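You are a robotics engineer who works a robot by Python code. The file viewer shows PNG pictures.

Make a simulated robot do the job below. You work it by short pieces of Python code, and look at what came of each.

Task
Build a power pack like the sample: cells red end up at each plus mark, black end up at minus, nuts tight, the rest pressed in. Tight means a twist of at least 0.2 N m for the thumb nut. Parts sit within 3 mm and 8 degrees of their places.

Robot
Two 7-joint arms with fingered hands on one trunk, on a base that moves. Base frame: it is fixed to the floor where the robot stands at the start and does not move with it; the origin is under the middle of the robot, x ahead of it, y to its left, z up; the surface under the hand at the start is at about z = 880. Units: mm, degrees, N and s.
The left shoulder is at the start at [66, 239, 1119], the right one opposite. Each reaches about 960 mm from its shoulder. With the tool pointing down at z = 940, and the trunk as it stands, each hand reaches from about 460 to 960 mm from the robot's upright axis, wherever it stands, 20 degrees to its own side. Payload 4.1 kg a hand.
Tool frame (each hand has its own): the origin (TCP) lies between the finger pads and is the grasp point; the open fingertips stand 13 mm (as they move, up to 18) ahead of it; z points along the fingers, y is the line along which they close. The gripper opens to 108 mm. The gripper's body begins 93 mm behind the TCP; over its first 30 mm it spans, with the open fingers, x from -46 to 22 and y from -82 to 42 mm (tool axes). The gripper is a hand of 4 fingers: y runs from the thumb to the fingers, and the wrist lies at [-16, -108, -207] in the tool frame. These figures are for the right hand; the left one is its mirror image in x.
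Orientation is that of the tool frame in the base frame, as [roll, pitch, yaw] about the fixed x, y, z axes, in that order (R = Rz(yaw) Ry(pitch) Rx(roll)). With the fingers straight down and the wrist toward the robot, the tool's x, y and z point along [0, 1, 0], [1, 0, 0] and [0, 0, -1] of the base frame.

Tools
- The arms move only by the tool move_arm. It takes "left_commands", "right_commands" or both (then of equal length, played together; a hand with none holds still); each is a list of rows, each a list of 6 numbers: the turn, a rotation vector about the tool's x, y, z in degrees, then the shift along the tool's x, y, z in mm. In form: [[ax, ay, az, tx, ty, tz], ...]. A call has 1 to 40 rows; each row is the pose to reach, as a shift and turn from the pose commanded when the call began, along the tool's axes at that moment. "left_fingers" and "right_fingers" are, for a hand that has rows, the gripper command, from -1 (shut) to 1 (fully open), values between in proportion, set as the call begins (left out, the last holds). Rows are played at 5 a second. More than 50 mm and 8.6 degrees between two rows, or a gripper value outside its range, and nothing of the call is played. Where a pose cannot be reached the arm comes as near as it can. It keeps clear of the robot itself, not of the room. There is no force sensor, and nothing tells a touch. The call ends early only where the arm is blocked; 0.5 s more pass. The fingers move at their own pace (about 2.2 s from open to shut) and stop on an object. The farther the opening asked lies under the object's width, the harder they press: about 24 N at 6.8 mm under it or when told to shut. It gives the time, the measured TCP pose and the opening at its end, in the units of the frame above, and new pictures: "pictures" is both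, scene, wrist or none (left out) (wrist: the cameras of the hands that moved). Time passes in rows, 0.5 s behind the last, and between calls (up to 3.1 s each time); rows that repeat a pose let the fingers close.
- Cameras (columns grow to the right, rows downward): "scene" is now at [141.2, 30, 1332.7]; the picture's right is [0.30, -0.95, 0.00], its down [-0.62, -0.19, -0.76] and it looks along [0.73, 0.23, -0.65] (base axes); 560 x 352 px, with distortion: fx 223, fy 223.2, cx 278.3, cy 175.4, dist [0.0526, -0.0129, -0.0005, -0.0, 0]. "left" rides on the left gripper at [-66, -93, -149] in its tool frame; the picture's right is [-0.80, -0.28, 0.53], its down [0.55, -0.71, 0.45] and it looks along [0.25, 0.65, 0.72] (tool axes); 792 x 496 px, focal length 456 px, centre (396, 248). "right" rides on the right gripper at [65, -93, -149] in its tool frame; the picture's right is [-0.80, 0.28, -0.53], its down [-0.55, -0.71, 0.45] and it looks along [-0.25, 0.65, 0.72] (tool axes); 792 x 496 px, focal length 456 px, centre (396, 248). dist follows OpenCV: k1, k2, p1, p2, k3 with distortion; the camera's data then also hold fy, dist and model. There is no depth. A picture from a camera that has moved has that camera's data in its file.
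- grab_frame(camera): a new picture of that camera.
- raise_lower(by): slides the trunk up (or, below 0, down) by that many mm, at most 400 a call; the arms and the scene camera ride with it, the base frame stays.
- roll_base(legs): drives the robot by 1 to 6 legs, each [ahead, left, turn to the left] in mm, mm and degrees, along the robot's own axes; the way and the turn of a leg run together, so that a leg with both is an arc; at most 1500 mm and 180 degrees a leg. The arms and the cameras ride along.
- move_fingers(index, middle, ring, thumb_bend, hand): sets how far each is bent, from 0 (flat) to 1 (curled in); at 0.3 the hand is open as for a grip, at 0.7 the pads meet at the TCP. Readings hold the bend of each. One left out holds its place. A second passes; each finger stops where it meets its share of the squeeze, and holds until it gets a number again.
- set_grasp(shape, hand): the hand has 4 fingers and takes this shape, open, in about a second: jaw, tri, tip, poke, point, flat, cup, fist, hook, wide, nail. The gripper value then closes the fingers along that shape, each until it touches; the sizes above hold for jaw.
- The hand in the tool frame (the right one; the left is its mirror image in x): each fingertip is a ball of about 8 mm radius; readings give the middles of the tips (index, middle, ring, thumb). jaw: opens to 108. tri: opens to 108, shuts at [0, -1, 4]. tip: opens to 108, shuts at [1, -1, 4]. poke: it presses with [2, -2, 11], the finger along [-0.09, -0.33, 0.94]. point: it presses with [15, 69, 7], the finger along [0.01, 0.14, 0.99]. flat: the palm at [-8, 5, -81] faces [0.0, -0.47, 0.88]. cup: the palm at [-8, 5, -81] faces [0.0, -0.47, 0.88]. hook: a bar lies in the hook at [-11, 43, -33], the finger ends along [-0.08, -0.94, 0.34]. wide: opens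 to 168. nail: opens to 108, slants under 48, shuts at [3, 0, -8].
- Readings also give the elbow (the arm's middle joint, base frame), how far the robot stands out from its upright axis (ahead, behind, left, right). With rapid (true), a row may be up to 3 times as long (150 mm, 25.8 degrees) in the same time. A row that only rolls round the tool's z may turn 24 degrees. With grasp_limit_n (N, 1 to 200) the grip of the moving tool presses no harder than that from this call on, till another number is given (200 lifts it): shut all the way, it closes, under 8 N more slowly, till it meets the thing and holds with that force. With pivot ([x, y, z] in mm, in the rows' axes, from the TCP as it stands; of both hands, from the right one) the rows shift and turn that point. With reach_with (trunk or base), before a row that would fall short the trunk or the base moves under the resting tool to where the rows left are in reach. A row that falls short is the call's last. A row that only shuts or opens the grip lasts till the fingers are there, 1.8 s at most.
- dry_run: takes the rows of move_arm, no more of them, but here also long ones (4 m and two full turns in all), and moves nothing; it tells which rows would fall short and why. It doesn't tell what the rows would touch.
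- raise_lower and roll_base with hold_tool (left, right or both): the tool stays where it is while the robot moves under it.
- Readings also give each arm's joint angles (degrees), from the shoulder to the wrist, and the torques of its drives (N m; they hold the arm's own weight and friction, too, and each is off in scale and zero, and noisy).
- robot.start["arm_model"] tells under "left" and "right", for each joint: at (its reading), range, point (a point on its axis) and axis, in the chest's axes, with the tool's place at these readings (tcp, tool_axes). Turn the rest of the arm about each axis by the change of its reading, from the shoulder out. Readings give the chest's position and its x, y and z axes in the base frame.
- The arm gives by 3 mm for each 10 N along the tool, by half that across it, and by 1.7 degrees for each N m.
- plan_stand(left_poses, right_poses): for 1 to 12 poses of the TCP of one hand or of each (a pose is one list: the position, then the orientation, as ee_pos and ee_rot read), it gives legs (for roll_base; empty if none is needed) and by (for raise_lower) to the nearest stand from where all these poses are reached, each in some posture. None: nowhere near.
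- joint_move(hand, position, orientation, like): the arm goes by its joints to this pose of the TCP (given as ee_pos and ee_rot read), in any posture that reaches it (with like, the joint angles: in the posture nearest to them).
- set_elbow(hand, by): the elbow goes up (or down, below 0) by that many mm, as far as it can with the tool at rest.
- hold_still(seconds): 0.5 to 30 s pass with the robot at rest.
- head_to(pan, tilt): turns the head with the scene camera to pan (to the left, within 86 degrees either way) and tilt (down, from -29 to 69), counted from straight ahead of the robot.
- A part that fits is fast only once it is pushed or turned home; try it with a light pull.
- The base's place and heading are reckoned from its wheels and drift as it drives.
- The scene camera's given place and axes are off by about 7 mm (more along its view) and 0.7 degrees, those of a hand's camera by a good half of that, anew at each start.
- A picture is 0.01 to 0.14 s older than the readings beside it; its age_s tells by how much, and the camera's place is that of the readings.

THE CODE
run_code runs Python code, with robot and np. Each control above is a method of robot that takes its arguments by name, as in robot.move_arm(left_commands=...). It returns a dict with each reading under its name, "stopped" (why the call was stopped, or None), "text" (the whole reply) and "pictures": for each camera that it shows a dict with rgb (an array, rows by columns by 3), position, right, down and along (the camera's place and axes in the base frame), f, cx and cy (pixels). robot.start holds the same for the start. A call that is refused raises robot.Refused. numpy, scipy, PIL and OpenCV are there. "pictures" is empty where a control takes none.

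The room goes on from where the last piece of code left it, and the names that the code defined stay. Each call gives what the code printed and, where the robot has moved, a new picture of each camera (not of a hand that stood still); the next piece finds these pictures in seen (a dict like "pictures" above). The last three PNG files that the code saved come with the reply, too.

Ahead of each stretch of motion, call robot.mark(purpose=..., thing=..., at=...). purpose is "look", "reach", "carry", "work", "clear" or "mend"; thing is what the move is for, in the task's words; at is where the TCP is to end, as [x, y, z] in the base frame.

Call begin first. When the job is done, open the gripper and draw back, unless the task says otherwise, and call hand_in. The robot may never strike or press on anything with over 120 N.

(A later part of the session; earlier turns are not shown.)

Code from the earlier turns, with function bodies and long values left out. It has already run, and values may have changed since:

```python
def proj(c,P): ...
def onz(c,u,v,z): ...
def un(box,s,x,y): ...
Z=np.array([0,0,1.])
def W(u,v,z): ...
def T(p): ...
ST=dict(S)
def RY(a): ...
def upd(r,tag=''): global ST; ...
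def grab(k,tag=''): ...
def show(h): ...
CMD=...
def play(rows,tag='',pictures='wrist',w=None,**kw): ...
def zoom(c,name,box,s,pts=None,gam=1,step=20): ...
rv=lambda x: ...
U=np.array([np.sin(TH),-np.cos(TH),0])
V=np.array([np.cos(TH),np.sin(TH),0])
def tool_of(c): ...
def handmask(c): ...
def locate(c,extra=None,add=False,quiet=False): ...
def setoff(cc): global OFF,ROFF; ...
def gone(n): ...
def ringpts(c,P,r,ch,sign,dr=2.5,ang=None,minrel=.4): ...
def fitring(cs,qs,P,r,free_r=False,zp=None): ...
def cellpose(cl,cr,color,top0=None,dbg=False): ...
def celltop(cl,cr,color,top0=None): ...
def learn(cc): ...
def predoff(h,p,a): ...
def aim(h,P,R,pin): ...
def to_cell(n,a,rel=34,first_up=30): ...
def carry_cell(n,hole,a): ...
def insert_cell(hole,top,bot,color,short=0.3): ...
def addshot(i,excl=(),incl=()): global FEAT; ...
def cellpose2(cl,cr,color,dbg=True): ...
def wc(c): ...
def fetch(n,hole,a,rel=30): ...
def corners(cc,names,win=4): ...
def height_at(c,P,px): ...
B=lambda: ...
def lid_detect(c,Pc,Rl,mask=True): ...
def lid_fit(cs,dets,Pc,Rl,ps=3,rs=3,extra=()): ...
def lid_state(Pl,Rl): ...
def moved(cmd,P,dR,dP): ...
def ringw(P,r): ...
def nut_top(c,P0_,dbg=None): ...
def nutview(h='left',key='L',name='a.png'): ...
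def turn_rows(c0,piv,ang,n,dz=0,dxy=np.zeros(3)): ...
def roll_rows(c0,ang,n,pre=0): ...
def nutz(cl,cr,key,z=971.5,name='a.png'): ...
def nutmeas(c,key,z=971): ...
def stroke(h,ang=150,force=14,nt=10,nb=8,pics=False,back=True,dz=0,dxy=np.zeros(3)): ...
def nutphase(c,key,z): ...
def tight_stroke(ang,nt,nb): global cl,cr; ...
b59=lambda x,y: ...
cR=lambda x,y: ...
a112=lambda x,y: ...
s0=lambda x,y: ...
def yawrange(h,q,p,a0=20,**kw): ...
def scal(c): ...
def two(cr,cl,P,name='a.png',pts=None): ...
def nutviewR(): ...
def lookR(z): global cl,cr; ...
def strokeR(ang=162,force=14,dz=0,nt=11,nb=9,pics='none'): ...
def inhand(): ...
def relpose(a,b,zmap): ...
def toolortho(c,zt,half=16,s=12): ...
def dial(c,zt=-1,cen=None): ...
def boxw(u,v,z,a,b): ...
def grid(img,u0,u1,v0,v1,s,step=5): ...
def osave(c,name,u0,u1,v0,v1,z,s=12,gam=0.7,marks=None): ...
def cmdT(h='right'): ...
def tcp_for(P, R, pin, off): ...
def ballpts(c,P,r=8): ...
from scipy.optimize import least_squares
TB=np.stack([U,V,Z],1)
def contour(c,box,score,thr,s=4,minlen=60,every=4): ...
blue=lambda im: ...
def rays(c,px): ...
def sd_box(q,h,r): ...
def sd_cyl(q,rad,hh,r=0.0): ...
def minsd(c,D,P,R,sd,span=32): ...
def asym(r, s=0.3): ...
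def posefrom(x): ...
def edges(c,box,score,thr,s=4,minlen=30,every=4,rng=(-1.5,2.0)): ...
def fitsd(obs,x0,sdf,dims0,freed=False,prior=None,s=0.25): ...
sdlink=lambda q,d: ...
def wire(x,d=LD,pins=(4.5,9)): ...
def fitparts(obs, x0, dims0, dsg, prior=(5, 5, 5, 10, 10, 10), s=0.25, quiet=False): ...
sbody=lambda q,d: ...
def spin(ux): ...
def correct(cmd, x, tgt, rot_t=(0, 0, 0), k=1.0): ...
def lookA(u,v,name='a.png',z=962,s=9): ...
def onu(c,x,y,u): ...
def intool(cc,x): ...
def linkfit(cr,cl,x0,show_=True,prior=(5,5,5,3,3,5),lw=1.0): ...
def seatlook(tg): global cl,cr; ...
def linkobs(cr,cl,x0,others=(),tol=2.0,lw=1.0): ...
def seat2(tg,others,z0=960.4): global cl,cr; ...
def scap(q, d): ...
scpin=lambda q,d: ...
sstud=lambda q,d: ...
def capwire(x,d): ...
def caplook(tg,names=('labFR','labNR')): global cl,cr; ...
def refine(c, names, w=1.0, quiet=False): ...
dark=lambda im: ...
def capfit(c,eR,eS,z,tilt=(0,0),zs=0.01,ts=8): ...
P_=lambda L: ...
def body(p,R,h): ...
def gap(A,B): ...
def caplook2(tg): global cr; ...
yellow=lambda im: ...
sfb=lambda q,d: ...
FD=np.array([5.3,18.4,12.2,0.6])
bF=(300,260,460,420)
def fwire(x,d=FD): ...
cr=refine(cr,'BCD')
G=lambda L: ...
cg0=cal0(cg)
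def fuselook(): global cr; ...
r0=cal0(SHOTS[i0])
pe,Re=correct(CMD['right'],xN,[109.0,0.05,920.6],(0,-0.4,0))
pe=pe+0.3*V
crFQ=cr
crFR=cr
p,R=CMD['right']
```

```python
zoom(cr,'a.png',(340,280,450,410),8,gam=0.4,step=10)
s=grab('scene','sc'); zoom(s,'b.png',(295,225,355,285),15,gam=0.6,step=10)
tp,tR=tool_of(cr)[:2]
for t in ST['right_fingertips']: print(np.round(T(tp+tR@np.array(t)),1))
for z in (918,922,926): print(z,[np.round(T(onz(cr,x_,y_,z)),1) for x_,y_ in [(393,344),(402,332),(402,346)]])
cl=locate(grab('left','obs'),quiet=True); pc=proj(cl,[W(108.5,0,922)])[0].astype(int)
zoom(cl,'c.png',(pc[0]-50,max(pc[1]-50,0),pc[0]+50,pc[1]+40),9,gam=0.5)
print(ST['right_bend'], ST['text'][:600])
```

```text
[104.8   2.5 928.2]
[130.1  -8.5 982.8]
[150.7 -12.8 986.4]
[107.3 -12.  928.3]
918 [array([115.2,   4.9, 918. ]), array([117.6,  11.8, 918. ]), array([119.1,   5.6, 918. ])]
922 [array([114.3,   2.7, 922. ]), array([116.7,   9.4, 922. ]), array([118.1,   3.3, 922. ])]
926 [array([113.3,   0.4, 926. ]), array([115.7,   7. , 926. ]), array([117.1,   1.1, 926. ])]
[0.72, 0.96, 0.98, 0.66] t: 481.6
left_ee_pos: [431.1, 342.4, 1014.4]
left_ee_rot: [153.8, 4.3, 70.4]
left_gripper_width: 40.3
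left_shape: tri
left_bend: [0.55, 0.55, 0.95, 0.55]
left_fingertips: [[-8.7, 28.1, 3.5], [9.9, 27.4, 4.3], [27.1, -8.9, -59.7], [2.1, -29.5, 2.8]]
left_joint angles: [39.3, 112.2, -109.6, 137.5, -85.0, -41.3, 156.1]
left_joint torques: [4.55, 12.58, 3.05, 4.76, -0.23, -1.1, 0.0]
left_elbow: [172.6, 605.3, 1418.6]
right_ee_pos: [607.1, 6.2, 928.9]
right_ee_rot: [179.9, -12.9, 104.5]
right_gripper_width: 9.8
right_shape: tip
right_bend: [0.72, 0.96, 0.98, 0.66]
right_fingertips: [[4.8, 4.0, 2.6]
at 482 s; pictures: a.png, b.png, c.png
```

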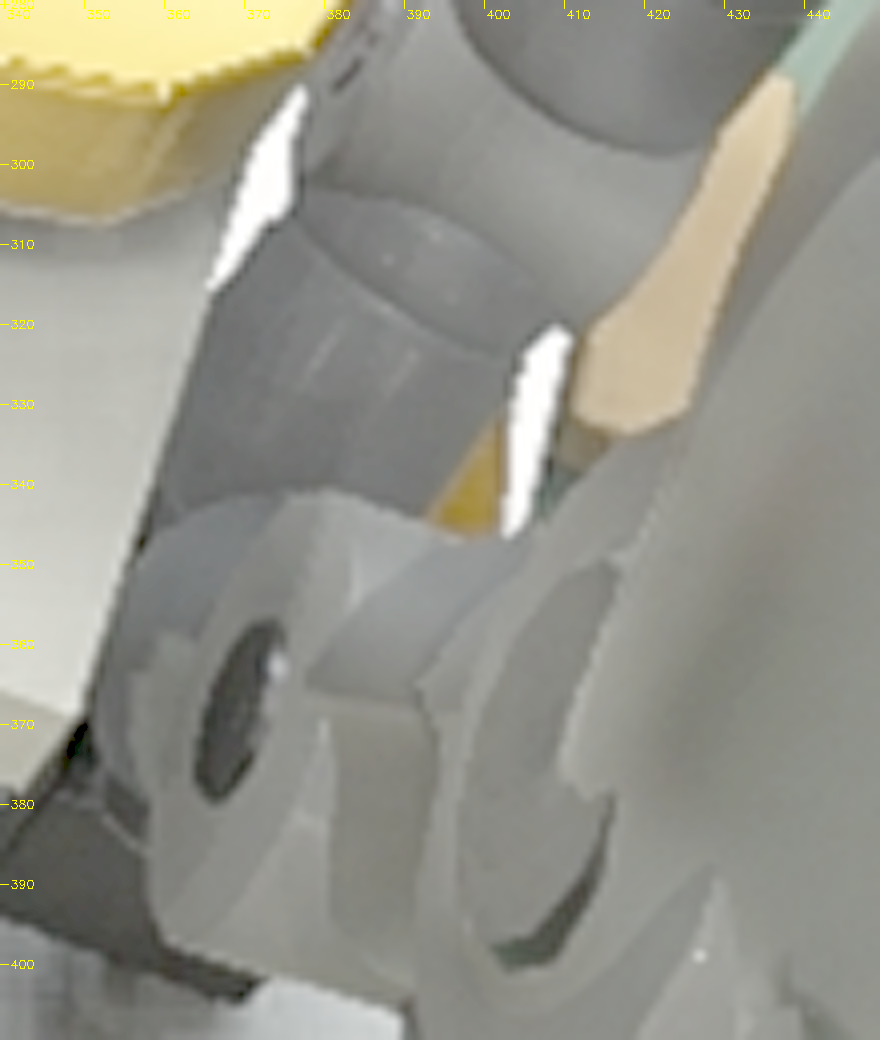

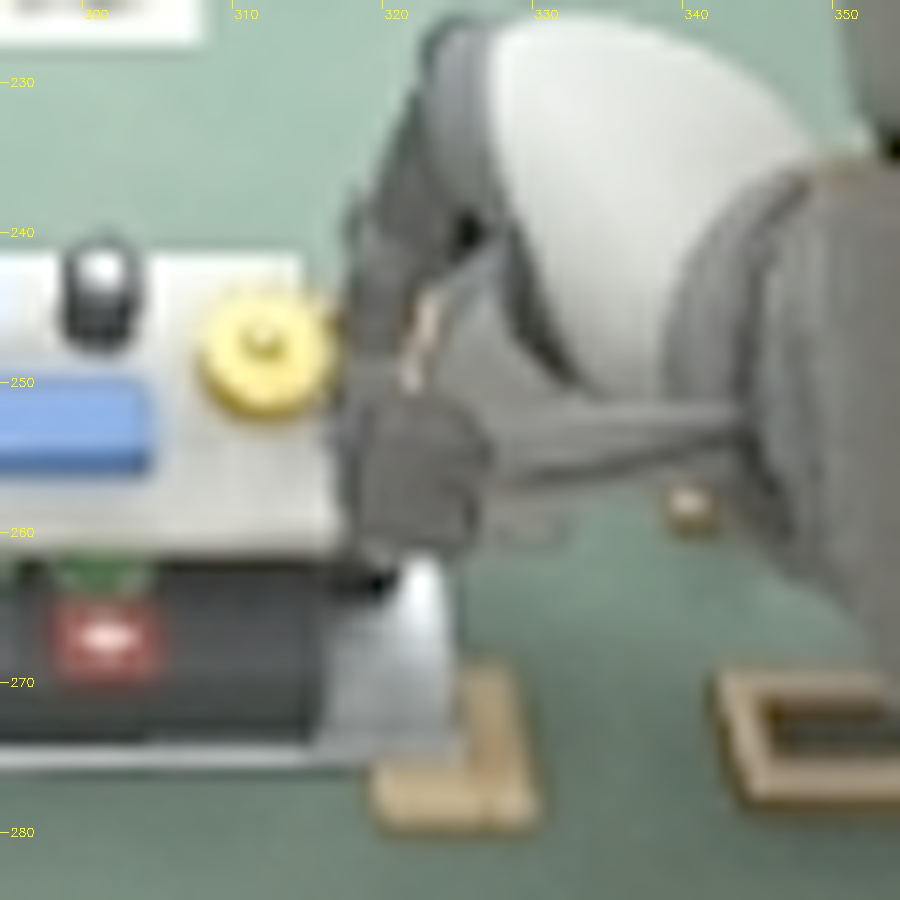

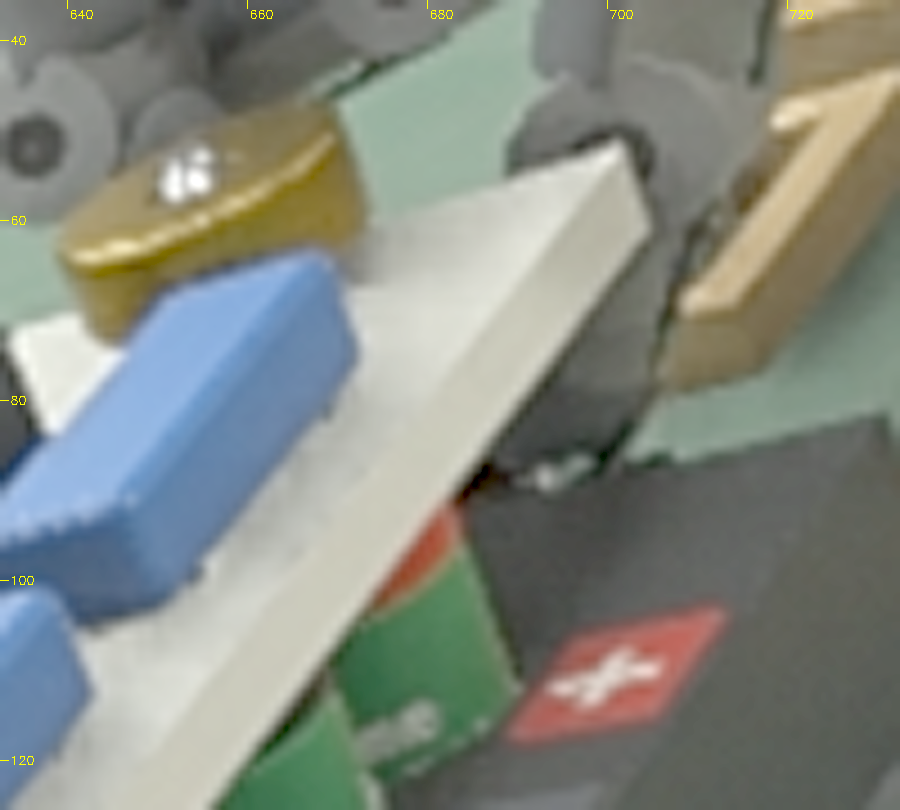

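```python
p,R=CMD['right']
robot.mark(purpose='mend',thing='fuse',at=[float(a) for a in p+Z*8])
r=play({'right':[(p-U*2.5+Z*2.5-V*1,R),(p-U*3+Z*5.5-V*0.5,R),(p-U*2.5+Z*8,R)]},'ease F',w={'right':34})
fuselook()
zoom(cr,'a.png',(340,310,410,395),11,proj(cr,fwire([109.2,0.0,920.5,0,0,0])),gam=0.5,step=10)
```

```text
right n=3 t=482.6 cmd [108.69   1.97 935.08] yaw -3.6 err [-0.26  0.51  1.72] [-0.07  0.15 -0.07] w=37.0 tips [-0.2, 25.9, 3.3] [-1.9, -26.1, 3.0] q [82, 40, -96, 116, -144, 57, -75]
["right joints allow a turn about the tool's z of: [340.0, -170.0]"]
labFR [401.51 168.1 ] [-0.69  0.27]
labNR [393.33 192.2 ] [-0.93 -0.21]
loc right#247 n=7/7 rms 0.20 tool [107.7   -0.51 937.25] yaw -3.89 sd [0.08 0.12 0.34] tool-cmd [-0.99 -2.48  2.17] [-0.07 -0.01 -0.26] ['pN3', 'pN5', 'sp3', 'sp5', 'mN4', 'labFR', 'labNR'] []
shift [ 0.22 -0.08 -0.06] tool [107.92  -0.59 937.19]
[20.92, 7.37, 9.19, 1.51, 0.08, -0.19, 0.17]
at 483 s; pictures: scene, right, b.png, a.png
```

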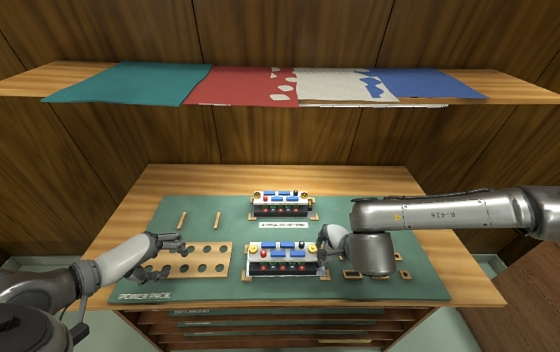

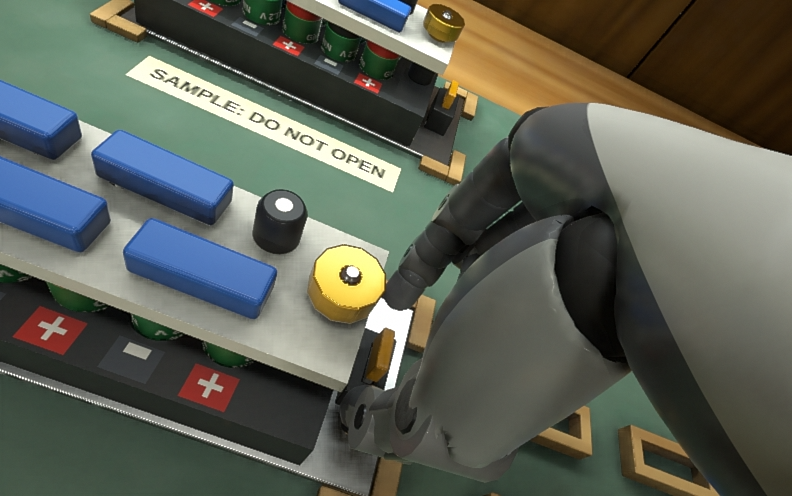

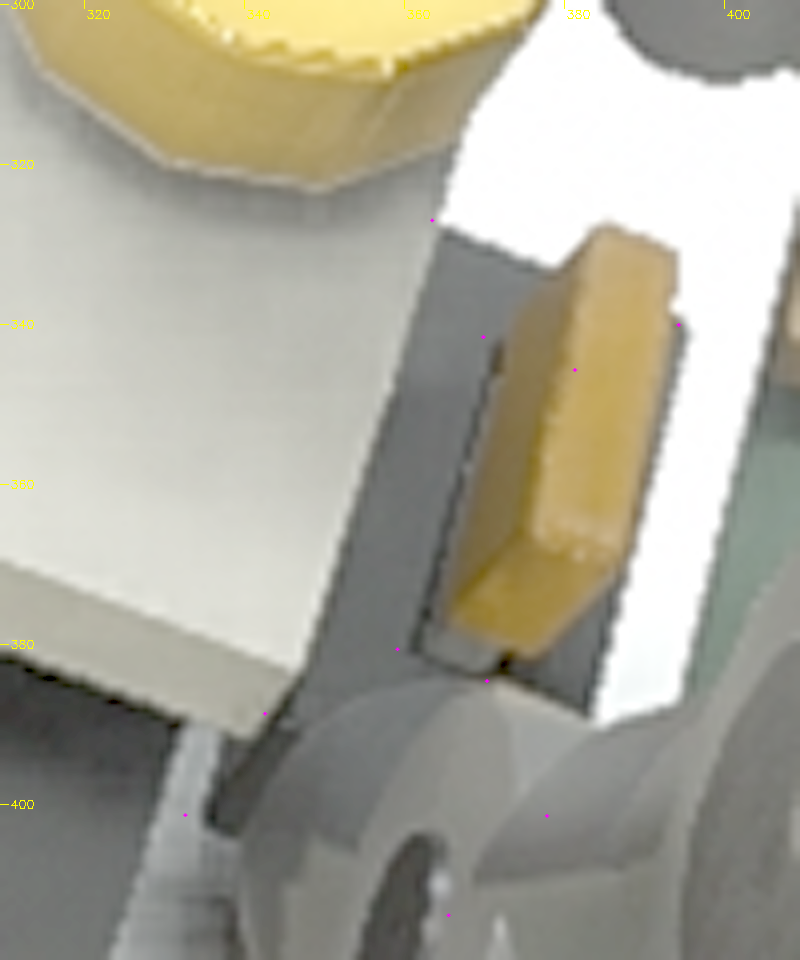

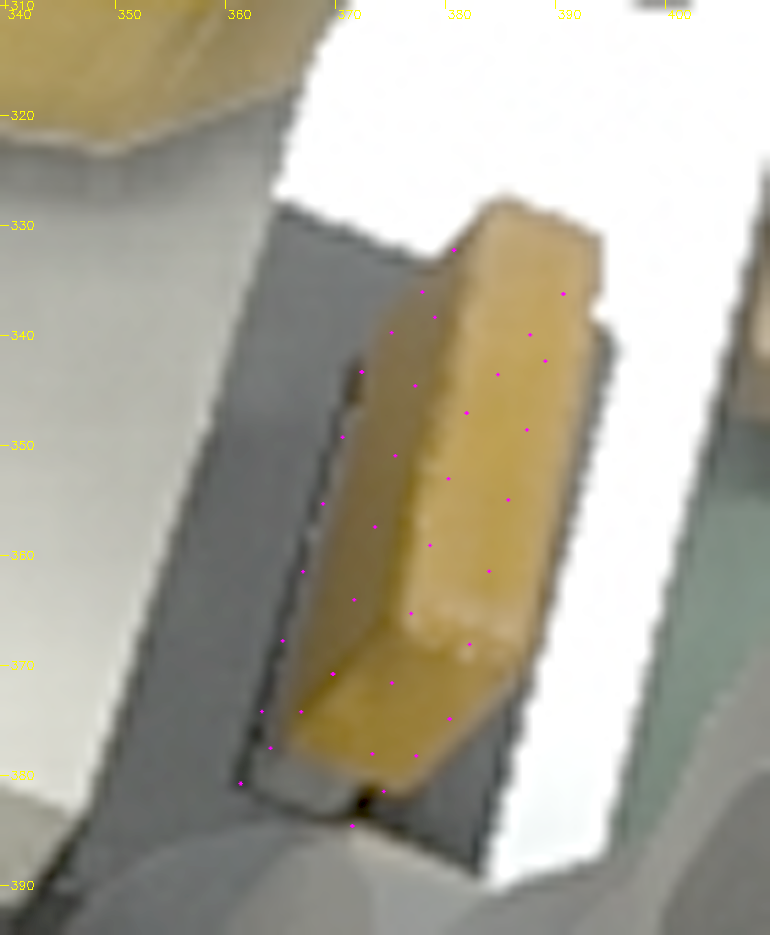

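```python
bH=(340,310,410,395); H=lambda L:np.array([un(bH,11,*a) for a in L])
e=H([(488,203),(507,192),(555,208),(600,232),(603,265),(590,350),(570,450),(548,570),(523,680),(470,735),(415,795),(385,795),(340,778),(287,748),(296,660),(322,540),(350,420),(374,325),(400,290),(450,245)])
x,_,r=fitparts([(cr,e,sfb,2)],[110,0,923.5,0,3,0],FD,[0]*4,prior=(4,4,3,6,10,6)); print(np.round(r,2))
print('slot FL',T(onz(cr,*H([(352,358)])[0],914.5)),'slot NL',T(onz(cr,*H([(233,790)])[0],914.5)))
P,R=posefrom(x); print('body bottom',T(P-R[:,2]*6),'blade tip',T(P-R[:,2]*13.0),'top',T(P+R[:,2]*6))
zoom(cr,'a.png',bH,11,proj(cr,fwire(x)),gam=0.5,step=10)
# what the tips did in the first, good grip and just before the slip
def ballfit(c,pts,z0):
    tp,tR=tool_of(c)[:2]; D=rays(c,pts); o=np.array(c['position'])
    def f(y):
        X=tp+tR@np.array([y[0],y[1],z0]); v=X-o; return np.linalg.norm(v-D*(D@v)[:,None],axis=1)-y[2]
    return least_squares(f,[0,15,7.5]).x
print('index grip',ballfit(cg0,np.array([un(bF,6,*a) for a in [(445,305),(432,340),(438,385),(455,410),(545,468),(590,456),(615,435)]]),4.2))
print('index open',ballfit(r0,np.array([un(bF,6,*a) for a in [(495,185),(487,220),(500,270),(540,310),(590,323),(640,310),(665,288)]]),4.4))
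bb=(330,290,420,400)
zoom(crFQ,'b.png',bb,9,gam=0.45,step=10); zoom(crFR,'c.png',(330,270,430,430),6,gam=0.45,step=10)
```

```text
fit [109.23  -0.4  925.85  -3.22   2.55   3.14] dims [ 5.3 18.4 12.2  0.6] sd [0.22 0.53 0.99 2.09 0.89 0.5 ] inl 19 / 20
[-0.44  0.05  0.11 -0.12 -0.08  0.01 -0.06 -0.07  0.    0.02  0.11  0.03 -0.02 -0.24  0.08  0.08 -0.   -0.03  0.05 -0.34]
slot FL [106.49   9.36 914.5 ] slot NL [106.81  -9.02 914.5 ]
body bottom [108.97  -0.75 919.87] blade tip [108.67  -1.15 912.89] top [109.49  -0.06 931.84]
index grip [ 0.07 13.01  7.5 ]
index open [ 0.21 24.51  7.15]
at 483 s; pictures: a.png, b.png, c.png
```

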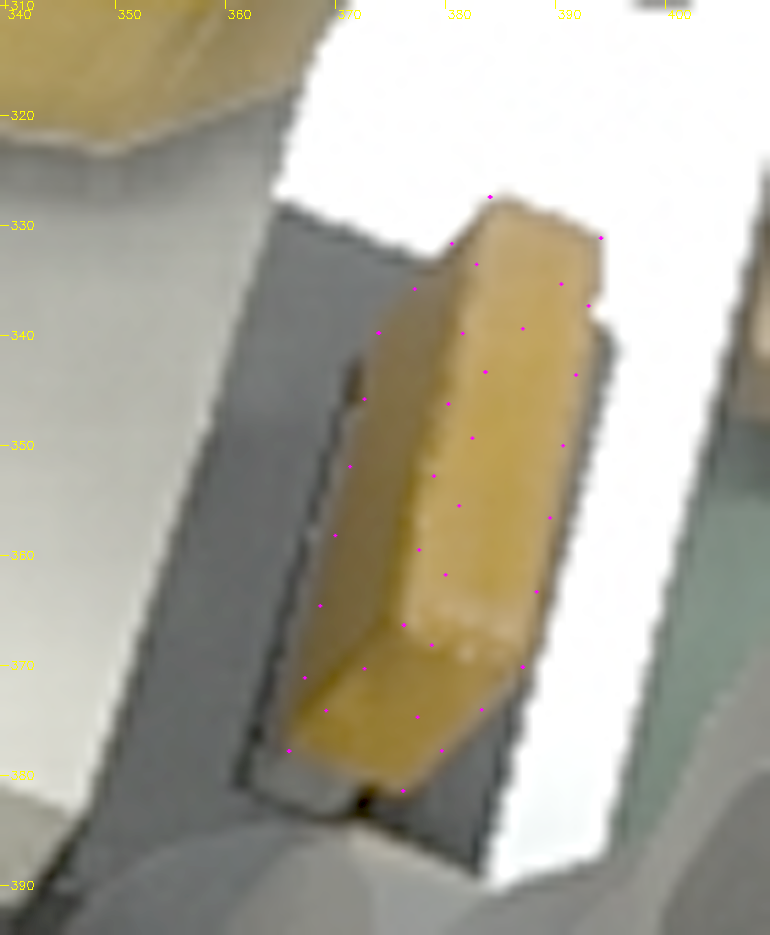

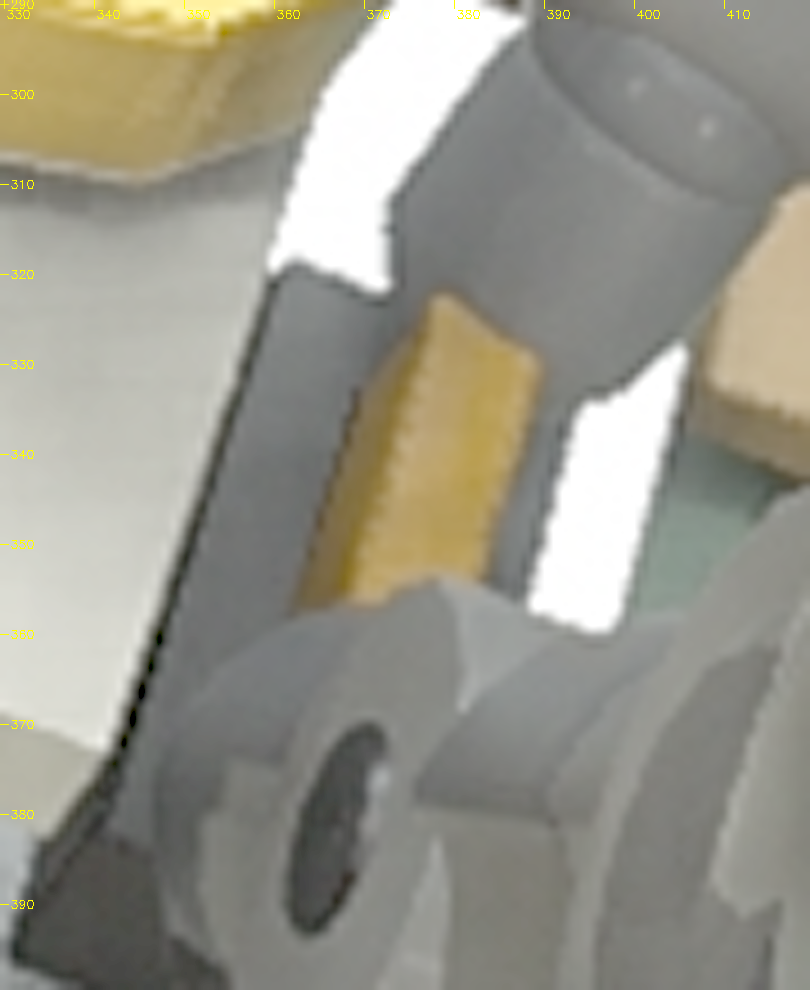

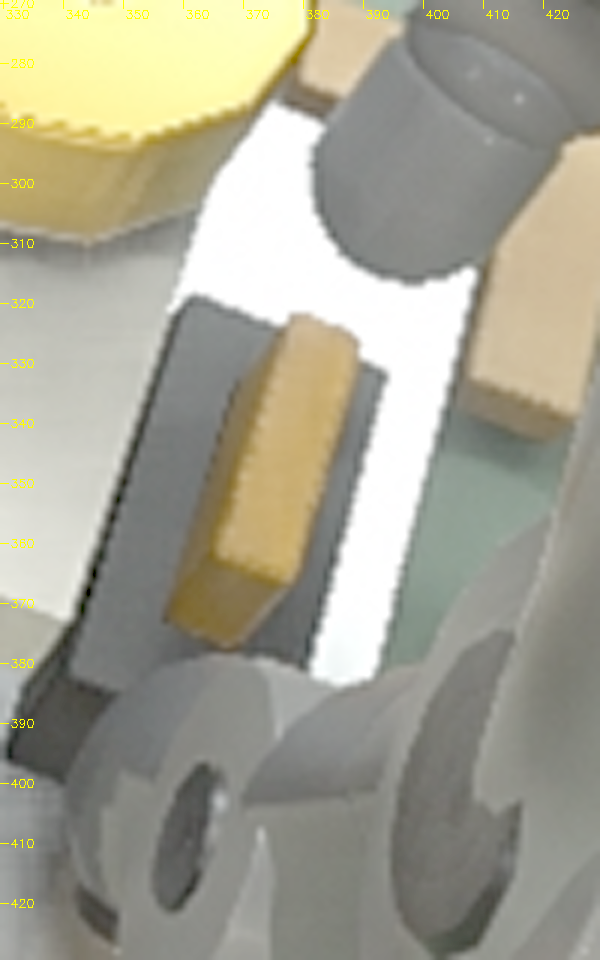

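```python
TI=np.array([0.8,15.3,4.25]); TT=np.array([-0.1,-16.3,2.8]); TM=(TI+TT)/2
def Rfor(lean,lineyaw):
    def f(y):
        R=rv(y[1]*Z)@rv(y[0]*U)@rv(lean*V)@RY(0); d=TB.T@(R@(TI-TT))
        return [d[2],np.degrees(np.arctan2(-d[0],d[1]))-lineyaw]
    y=least_squares(f,[0,0]).x; print('pitch,yaw',np.round(y,1))
    return rv(y[1]*Z)@rv(y[0]*U)@rv(lean*V)@RY(0)
Rg=Rfor(13,1.5)
pg=tcp_for((109.35,-0.3,928.4),Rg,TM,(0.0,-1.9,1.9)); print(T(pg))
robot.mark(purpose='mend',thing='fuse',at=[float(a) for a in pg])
p,R=CMD['right']
r=play({'right':[((p+pg)/2,Rg),(pg,Rg)]},'F re-at',w={'right':28})
fuselook()
tp,tR=tool_of(cr)[:2]
print([np.round(T(tp+tR@t),2) for t in (TI,TT,TM)], ST['right_fingertips'])
zoom(cr,'a.png',bH,11,proj(cr,fwire(x)),gam=0.5,step=10)
```

```text
pitch,yaw [ 2.2 -0.7]
[110.49   1.96 929.87]
right n=2 t=483.5 cmd [110.49   1.96 929.87] yaw -0.7 err [-0.67  0.59 -0.47] [-0.15  0.11 -0.07] w=27.6 tips [1.4, 16.6, 2.5] [0.1, -15.8, 2.4] q [81, 41, -96, 117, -148, 54, -76]
["right joints allow a turn about the tool's z of: [350.0, -160.0]"]
labFR [408.75 171.67] [-0.52  0.42]
labNR [399.59 194.37] [-0.86 -0.02]
loc right#248 n=7/7 rms 0.18 tool [110.34   0.37 930.97] yaw -0.94 sd [0.08 0.12 0.3 ] tool-cmd [-0.15 -1.59  1.09] [-0.15  0.04 -0.26] ['pN3', 'pN5', 'sp3', 'sp5', 'mN4', 'labFR', 'labNR'] []
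shift [ 0.3  -0.12  0.04] tool [110.64   0.25 931.  ]
[20.1, 5.66, 9.56, 2.67, -0.07, 0.0, 0.1]
[array([109.16,  15.71, 927.59]), array([109.84, -15.93, 927.67]), array([109.5 ,  -0.11, 927.63])] [[1.4, 16.6, 2.5], [-9.5, -4.8, -52.8], [-26.7, -6.7, -60.5], [0.1, -15.8, 2.4]]
at 484 s; pictures: scene, right, b.png, a.png
```

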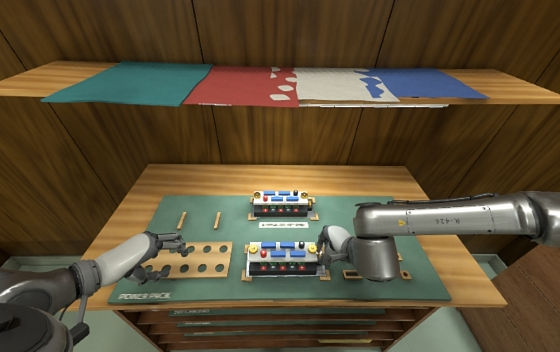

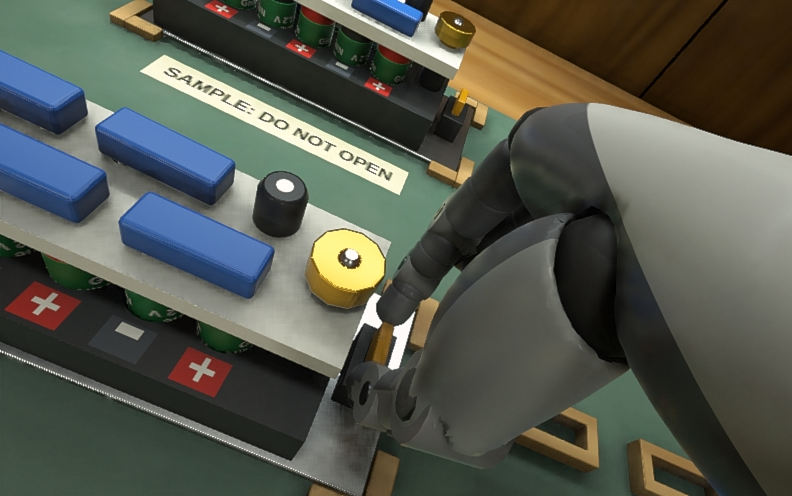

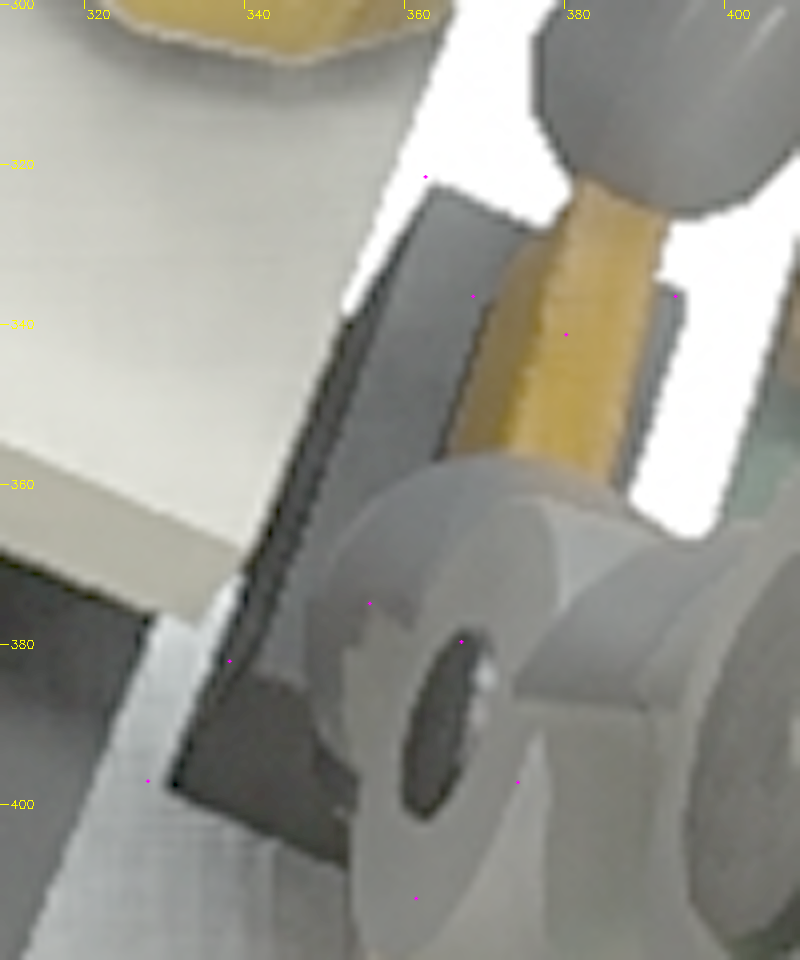

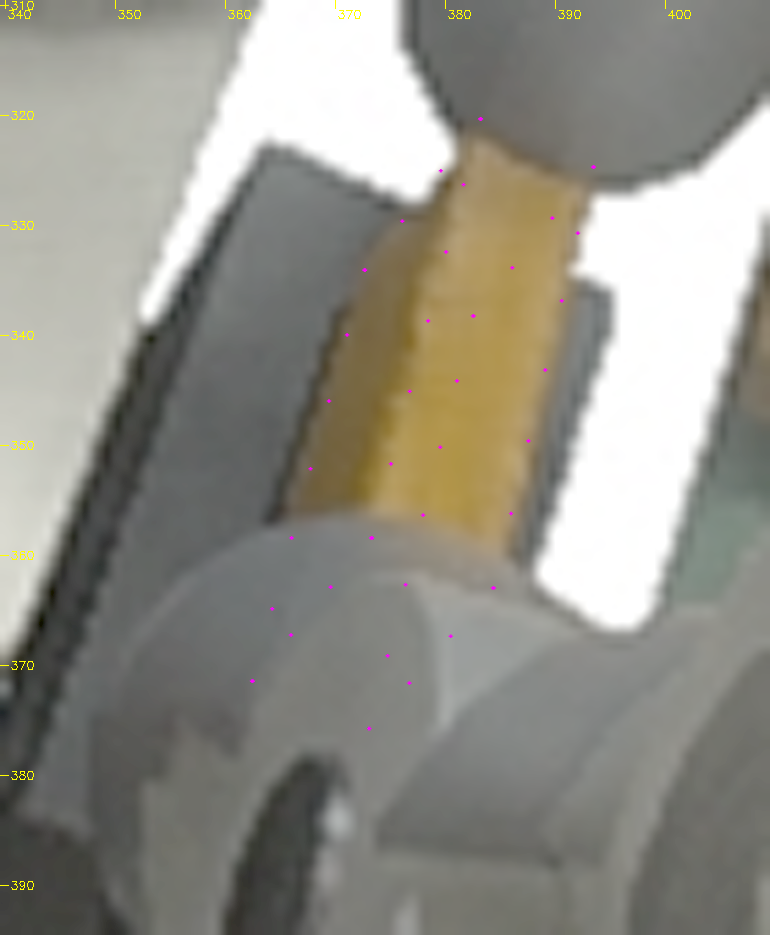

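```python
c=grab('right','F re-at2'); show('right'); print(ST['right_bend'])
fuselook()
zoom(cr,'a.png',(335,290,425,410),8,proj(cr,fwire(x)),gam=0.5,step=10)
```

```text
right t 483.5 uvz [109.82   2.55 929.4 ] yaw -0.76 zaxis [-12.97   2.16] w 27.6 tips [[1.4, 16.6, 2.5], [-9.5, -4.8, -52.8], [-26.7, -6.7, -60.5], [0.1, -15.8, 2.4]] q [80.8, 41.2, -96.3, 116.6, -148.1, 54.1, -76.4] chest [105.6, 2.0, 1302.7]
[0.65, 0.94, 0.96, 0.61]
labFR [408.94 172.05] [-0.7   0.34]
labNR [399.79 194.77] [-0.97 -0.23]
loc right#249 n=7/7 rms 0.21 tool [110.1    0.43 931.11] yaw -0.97 sd [0.08 0.13 0.31] ['pN3', 'pN5', 'sp3', 'sp5', 'mN4', 'labFR', 'labNR'] []
shift [ 0.31 -0.13  0.05] tool [110.41   0.3  931.17]
[20.1, 5.66, 9.56, 2.67, -0.07, 0.0, 0.1]
at 484 s; pictures: b.png, a.png
```

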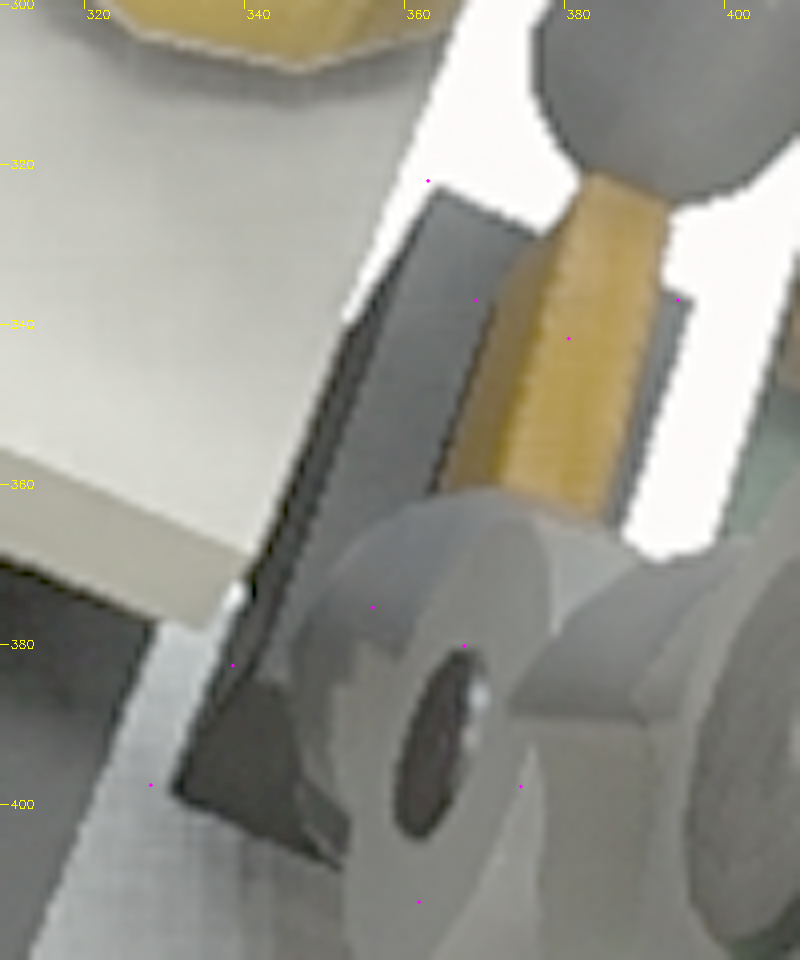

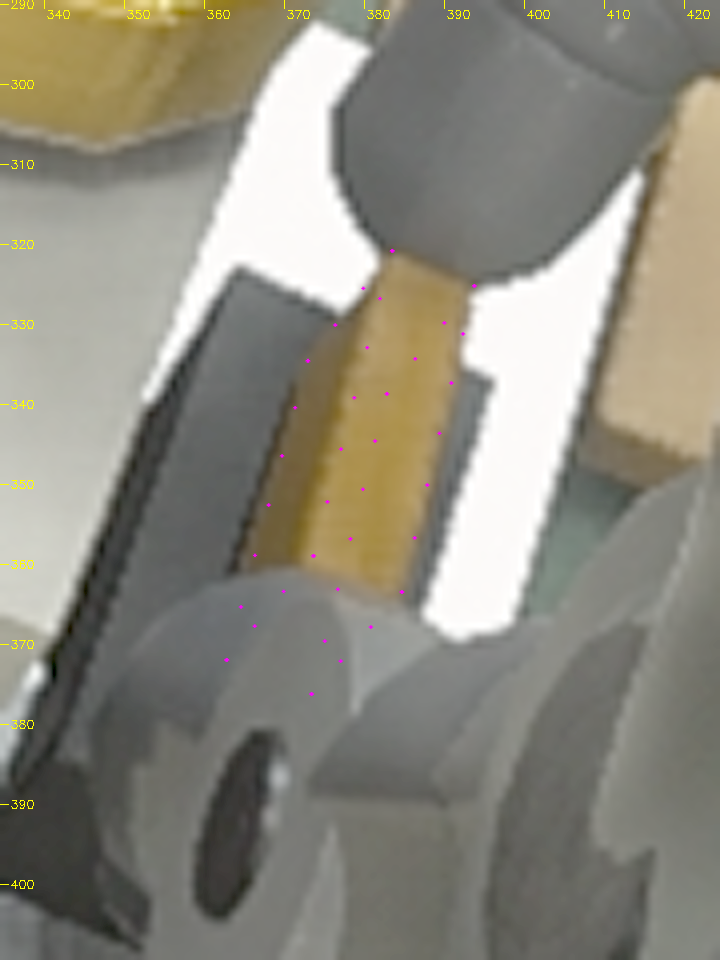

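```python
upd(robot.hold_still(seconds=0.5)); c=grab('right','F re-at3'); show('right'); print(ST['right_bend'])
fuselook()
tp,tR=tool_of(cr)[:2]
tb=[tp+tR@np.array(ST['right_fingertips'][i]) for i in (0,3)]; print([np.round(T(t),1) for t in tb])
zoom(cr,'a.png',(335,280,425,420),7,proj(cr,np.vstack([fwire(x)]+[ballpts(cr,t) for t in tb])),gam=0.5,step=10)
```

```text
right t 484.1 uvz [109.66   2.39 929.6 ] yaw -0.76 zaxis [-12.97   2.16] w 26.4 tips [[-0.1, 22.1, 4.9], [-9.1, -3.7, -51.7], [-26.2, -7.0, -60.6], [-1.4, -22.5, 2.3]] q [80.8, 41.2, -96.3, 116.6, -148.1, 54.1, -76.4] chest [105.5, 2.0, 1302.7]
[0.59, 0.93, 0.95, 0.6]
labFR [408.73 171.89] [-0.29  0.3 ]
labNR [399.6  194.59] [-0.8 -0.3]
loc right#250 n=7/7 rms 0.19 tool [110.2    0.29 931.05] yaw -0.98 sd [0.08 0.13 0.3 ] ['pN3', 'pN5', 'sp3', 'sp5', 'mN4', 'labFR', 'labNR'] []
shift [ 0.26 -0.1   0.01] tool [110.45   0.19 931.07]
[20.73, 5.84, 8.91, 2.3, 0.03, -0.1, 0.08]
[array([109.8,  22.5, 927.1]), array([110.9, -22.2, 927.7])]
at 484 s; pictures: scene, b.png, a.png
```

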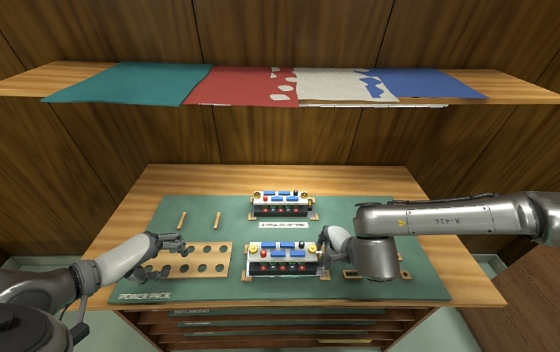

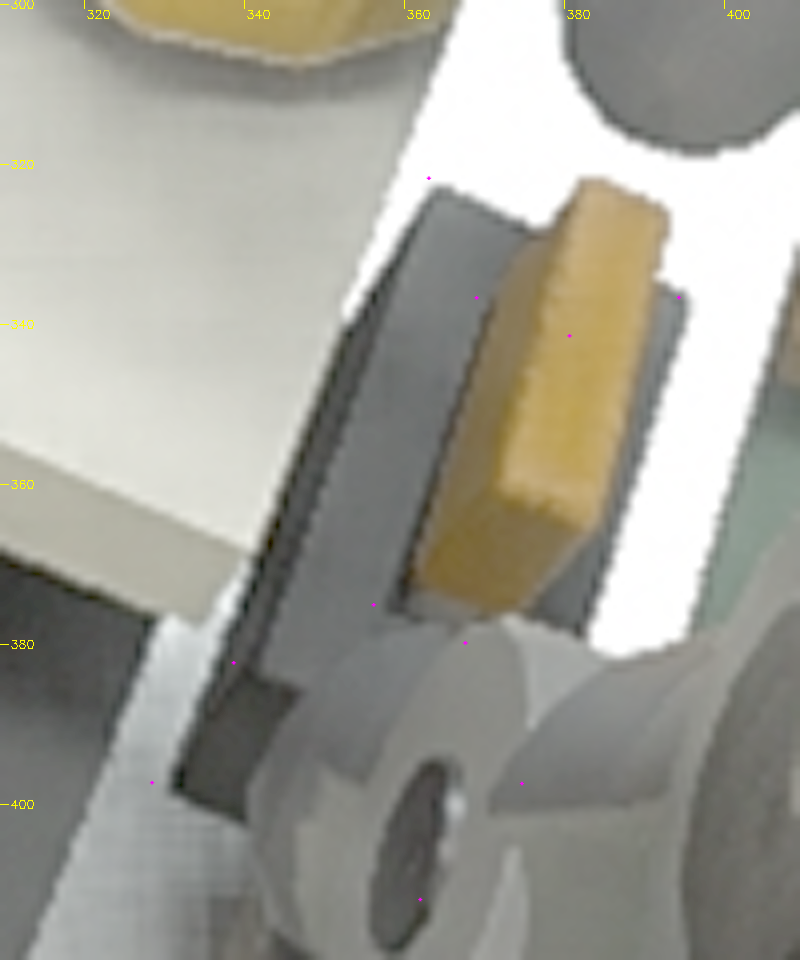

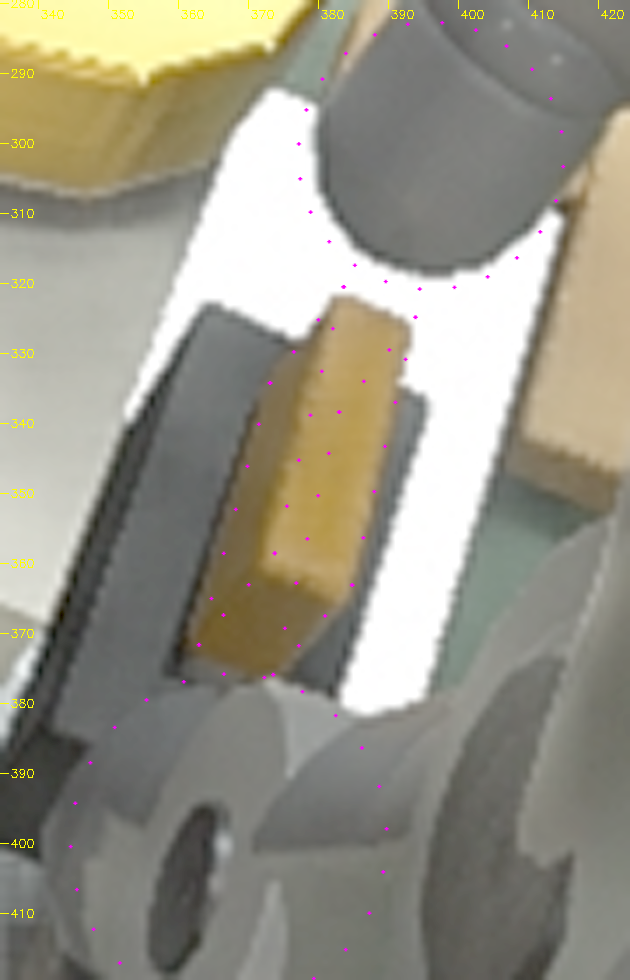

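```python
bs=(310,300,410,420); S8=lambda L:np.array([un(bs,8,*a) for a in L])
e=S8([(582,180),(598,175),(635,188),(667,205),(670,230),(655,300),(636,380),(616,455),(597,525),(560,565),(522,610),(470,606),(412,582),(428,515),(455,425),(482,335),(503,270),(530,240),(560,212)])
x,_,r=fitparts([(cr,e,sfb,2)],[109.2,0,924.5,0,2,0],FD,[0]*4,prior=(4,0.5,3,3,10,6)); print(np.round(r,2))
P,R=posefrom(x); print('body bottom',T(P-R[:,2]*6),'blade tip',T(P-R[:,2]*13.0),'top',T(P+R[:,2]*6))
print('slot NL',T(onz(cr,*S8([(386,612)])[0],914.5)))
print([np.round(T(tp+tR@t),2) for t in (TI,TT,TM)])
zoom(cr,'a.png',bH,11,proj(cr,fwire(x)),gam=0.5,step=10)
```

```text
fit [109.31  -0.09 924.35  -0.45   3.25   2.77] dims [ 5.3 18.4 12.2  0.6] sd [0.12 0.4  0.66 2.   0.65 0.51] inl 19 / 19
[-0.12 -0.04  0.11 -0.02 -0.2  -0.05  0.02 -0.01 -0.05 -0.04  0.19 -0.16  0.03  0.07  0.04  0.01  0.03 -0.04 -0.3 ]
body bottom [108.97  -0.14 918.36] blade tip [108.58  -0.21 911.37] top [109.65  -0.03 930.34]
slot NL [106.83  -9.05 914.5 ]
[array([108.97,  15.65, 927.66]), array([109.64, -15.99, 927.73]), array([109.31,  -0.17, 927.7 ])]
at 484 s; pictures: a.png
```

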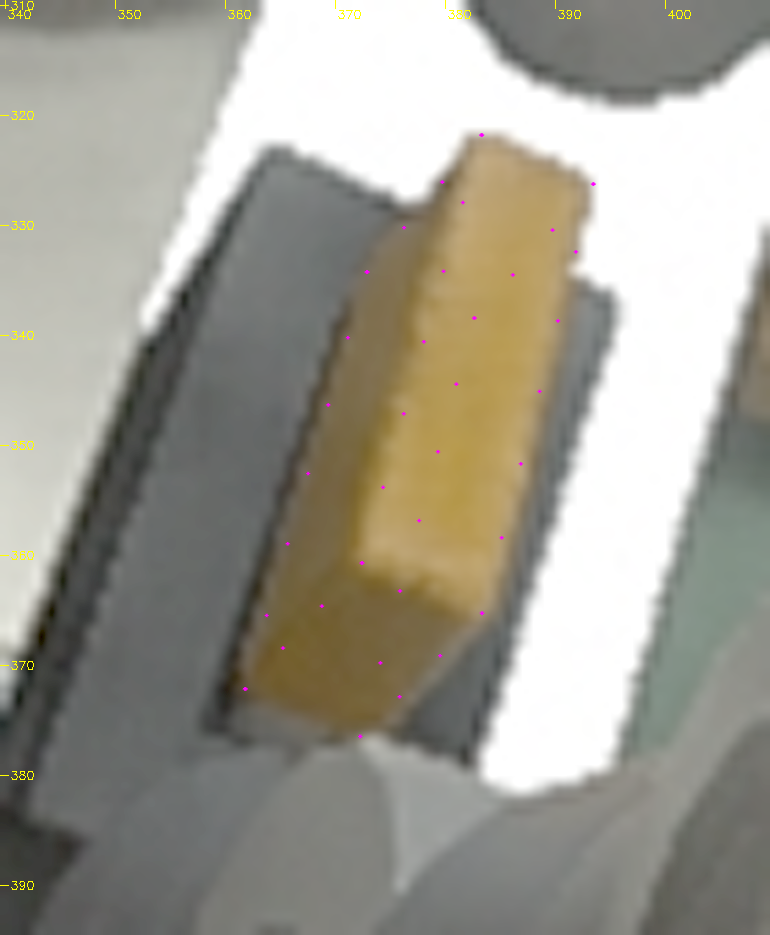

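```python
p,R=CMD['right']
r=play({'right':[(p,R)]*4},'regrip F2',w={'right':0},grasp_limit_n=7)
c=grab('right','regrip F2b'); show('right'); print(ST['right_bend'])
fuselook()
zoom(cr,'a.png',bH,11,proj(cr,fwire(x)),gam=0.5,step=10)
```

```text
right n=4 t=486.0 cmd [110.49   1.96 929.87] yaw -0.7 err [-0.83  0.75 -0.37] [ 0.05  0.11 -0.12] w=12.3 tips [1.3, 14.5, 5.0] [0.1, -15.7, 3.6] q [81, 41, -96, 117, -148, 54, -76]
["right joints allow a turn about the tool's z of: [350.0, -160.0]"]
right t 486.0 uvz [109.66   2.71 929.5 ] yaw -0.80 zaxis [-12.97   2.36] w 12.3 tips [[1.3, 14.5, 5.0], [-8.3, -3.2, -60.8], [-26.7, -6.3, -70.0], [0.1, -15.7, 3.6]] q [80.8, 41.2, -96.3, 116.6, -148.2, 54.1, -76.3] chest [105.7, 2.1, 1302.7]
[0.64, 1.0, 1.0, 0.64]
labFR [408.74 172.28] [-0.5  -0.04]
labNR [399.61 195.  ] [-0.94 -0.09]
loc right#252 n=7/7 rms 0.18 tool [110.13   0.57 930.98] yaw -0.98 sd [0.08 0.13 0.31] ['pN3', 'pN5', 'sp3', 'sp5', 'mN4', 'labFR', 'labNR'] []
shift [ 0.26 -0.1   0.04] tool [110.39   0.46 931.01]
[20.37, 6.02, 8.87, 2.79, 0.17, -0.15, 0.13]
at 486 s; pictures: scene, right, b.png, a.png
```

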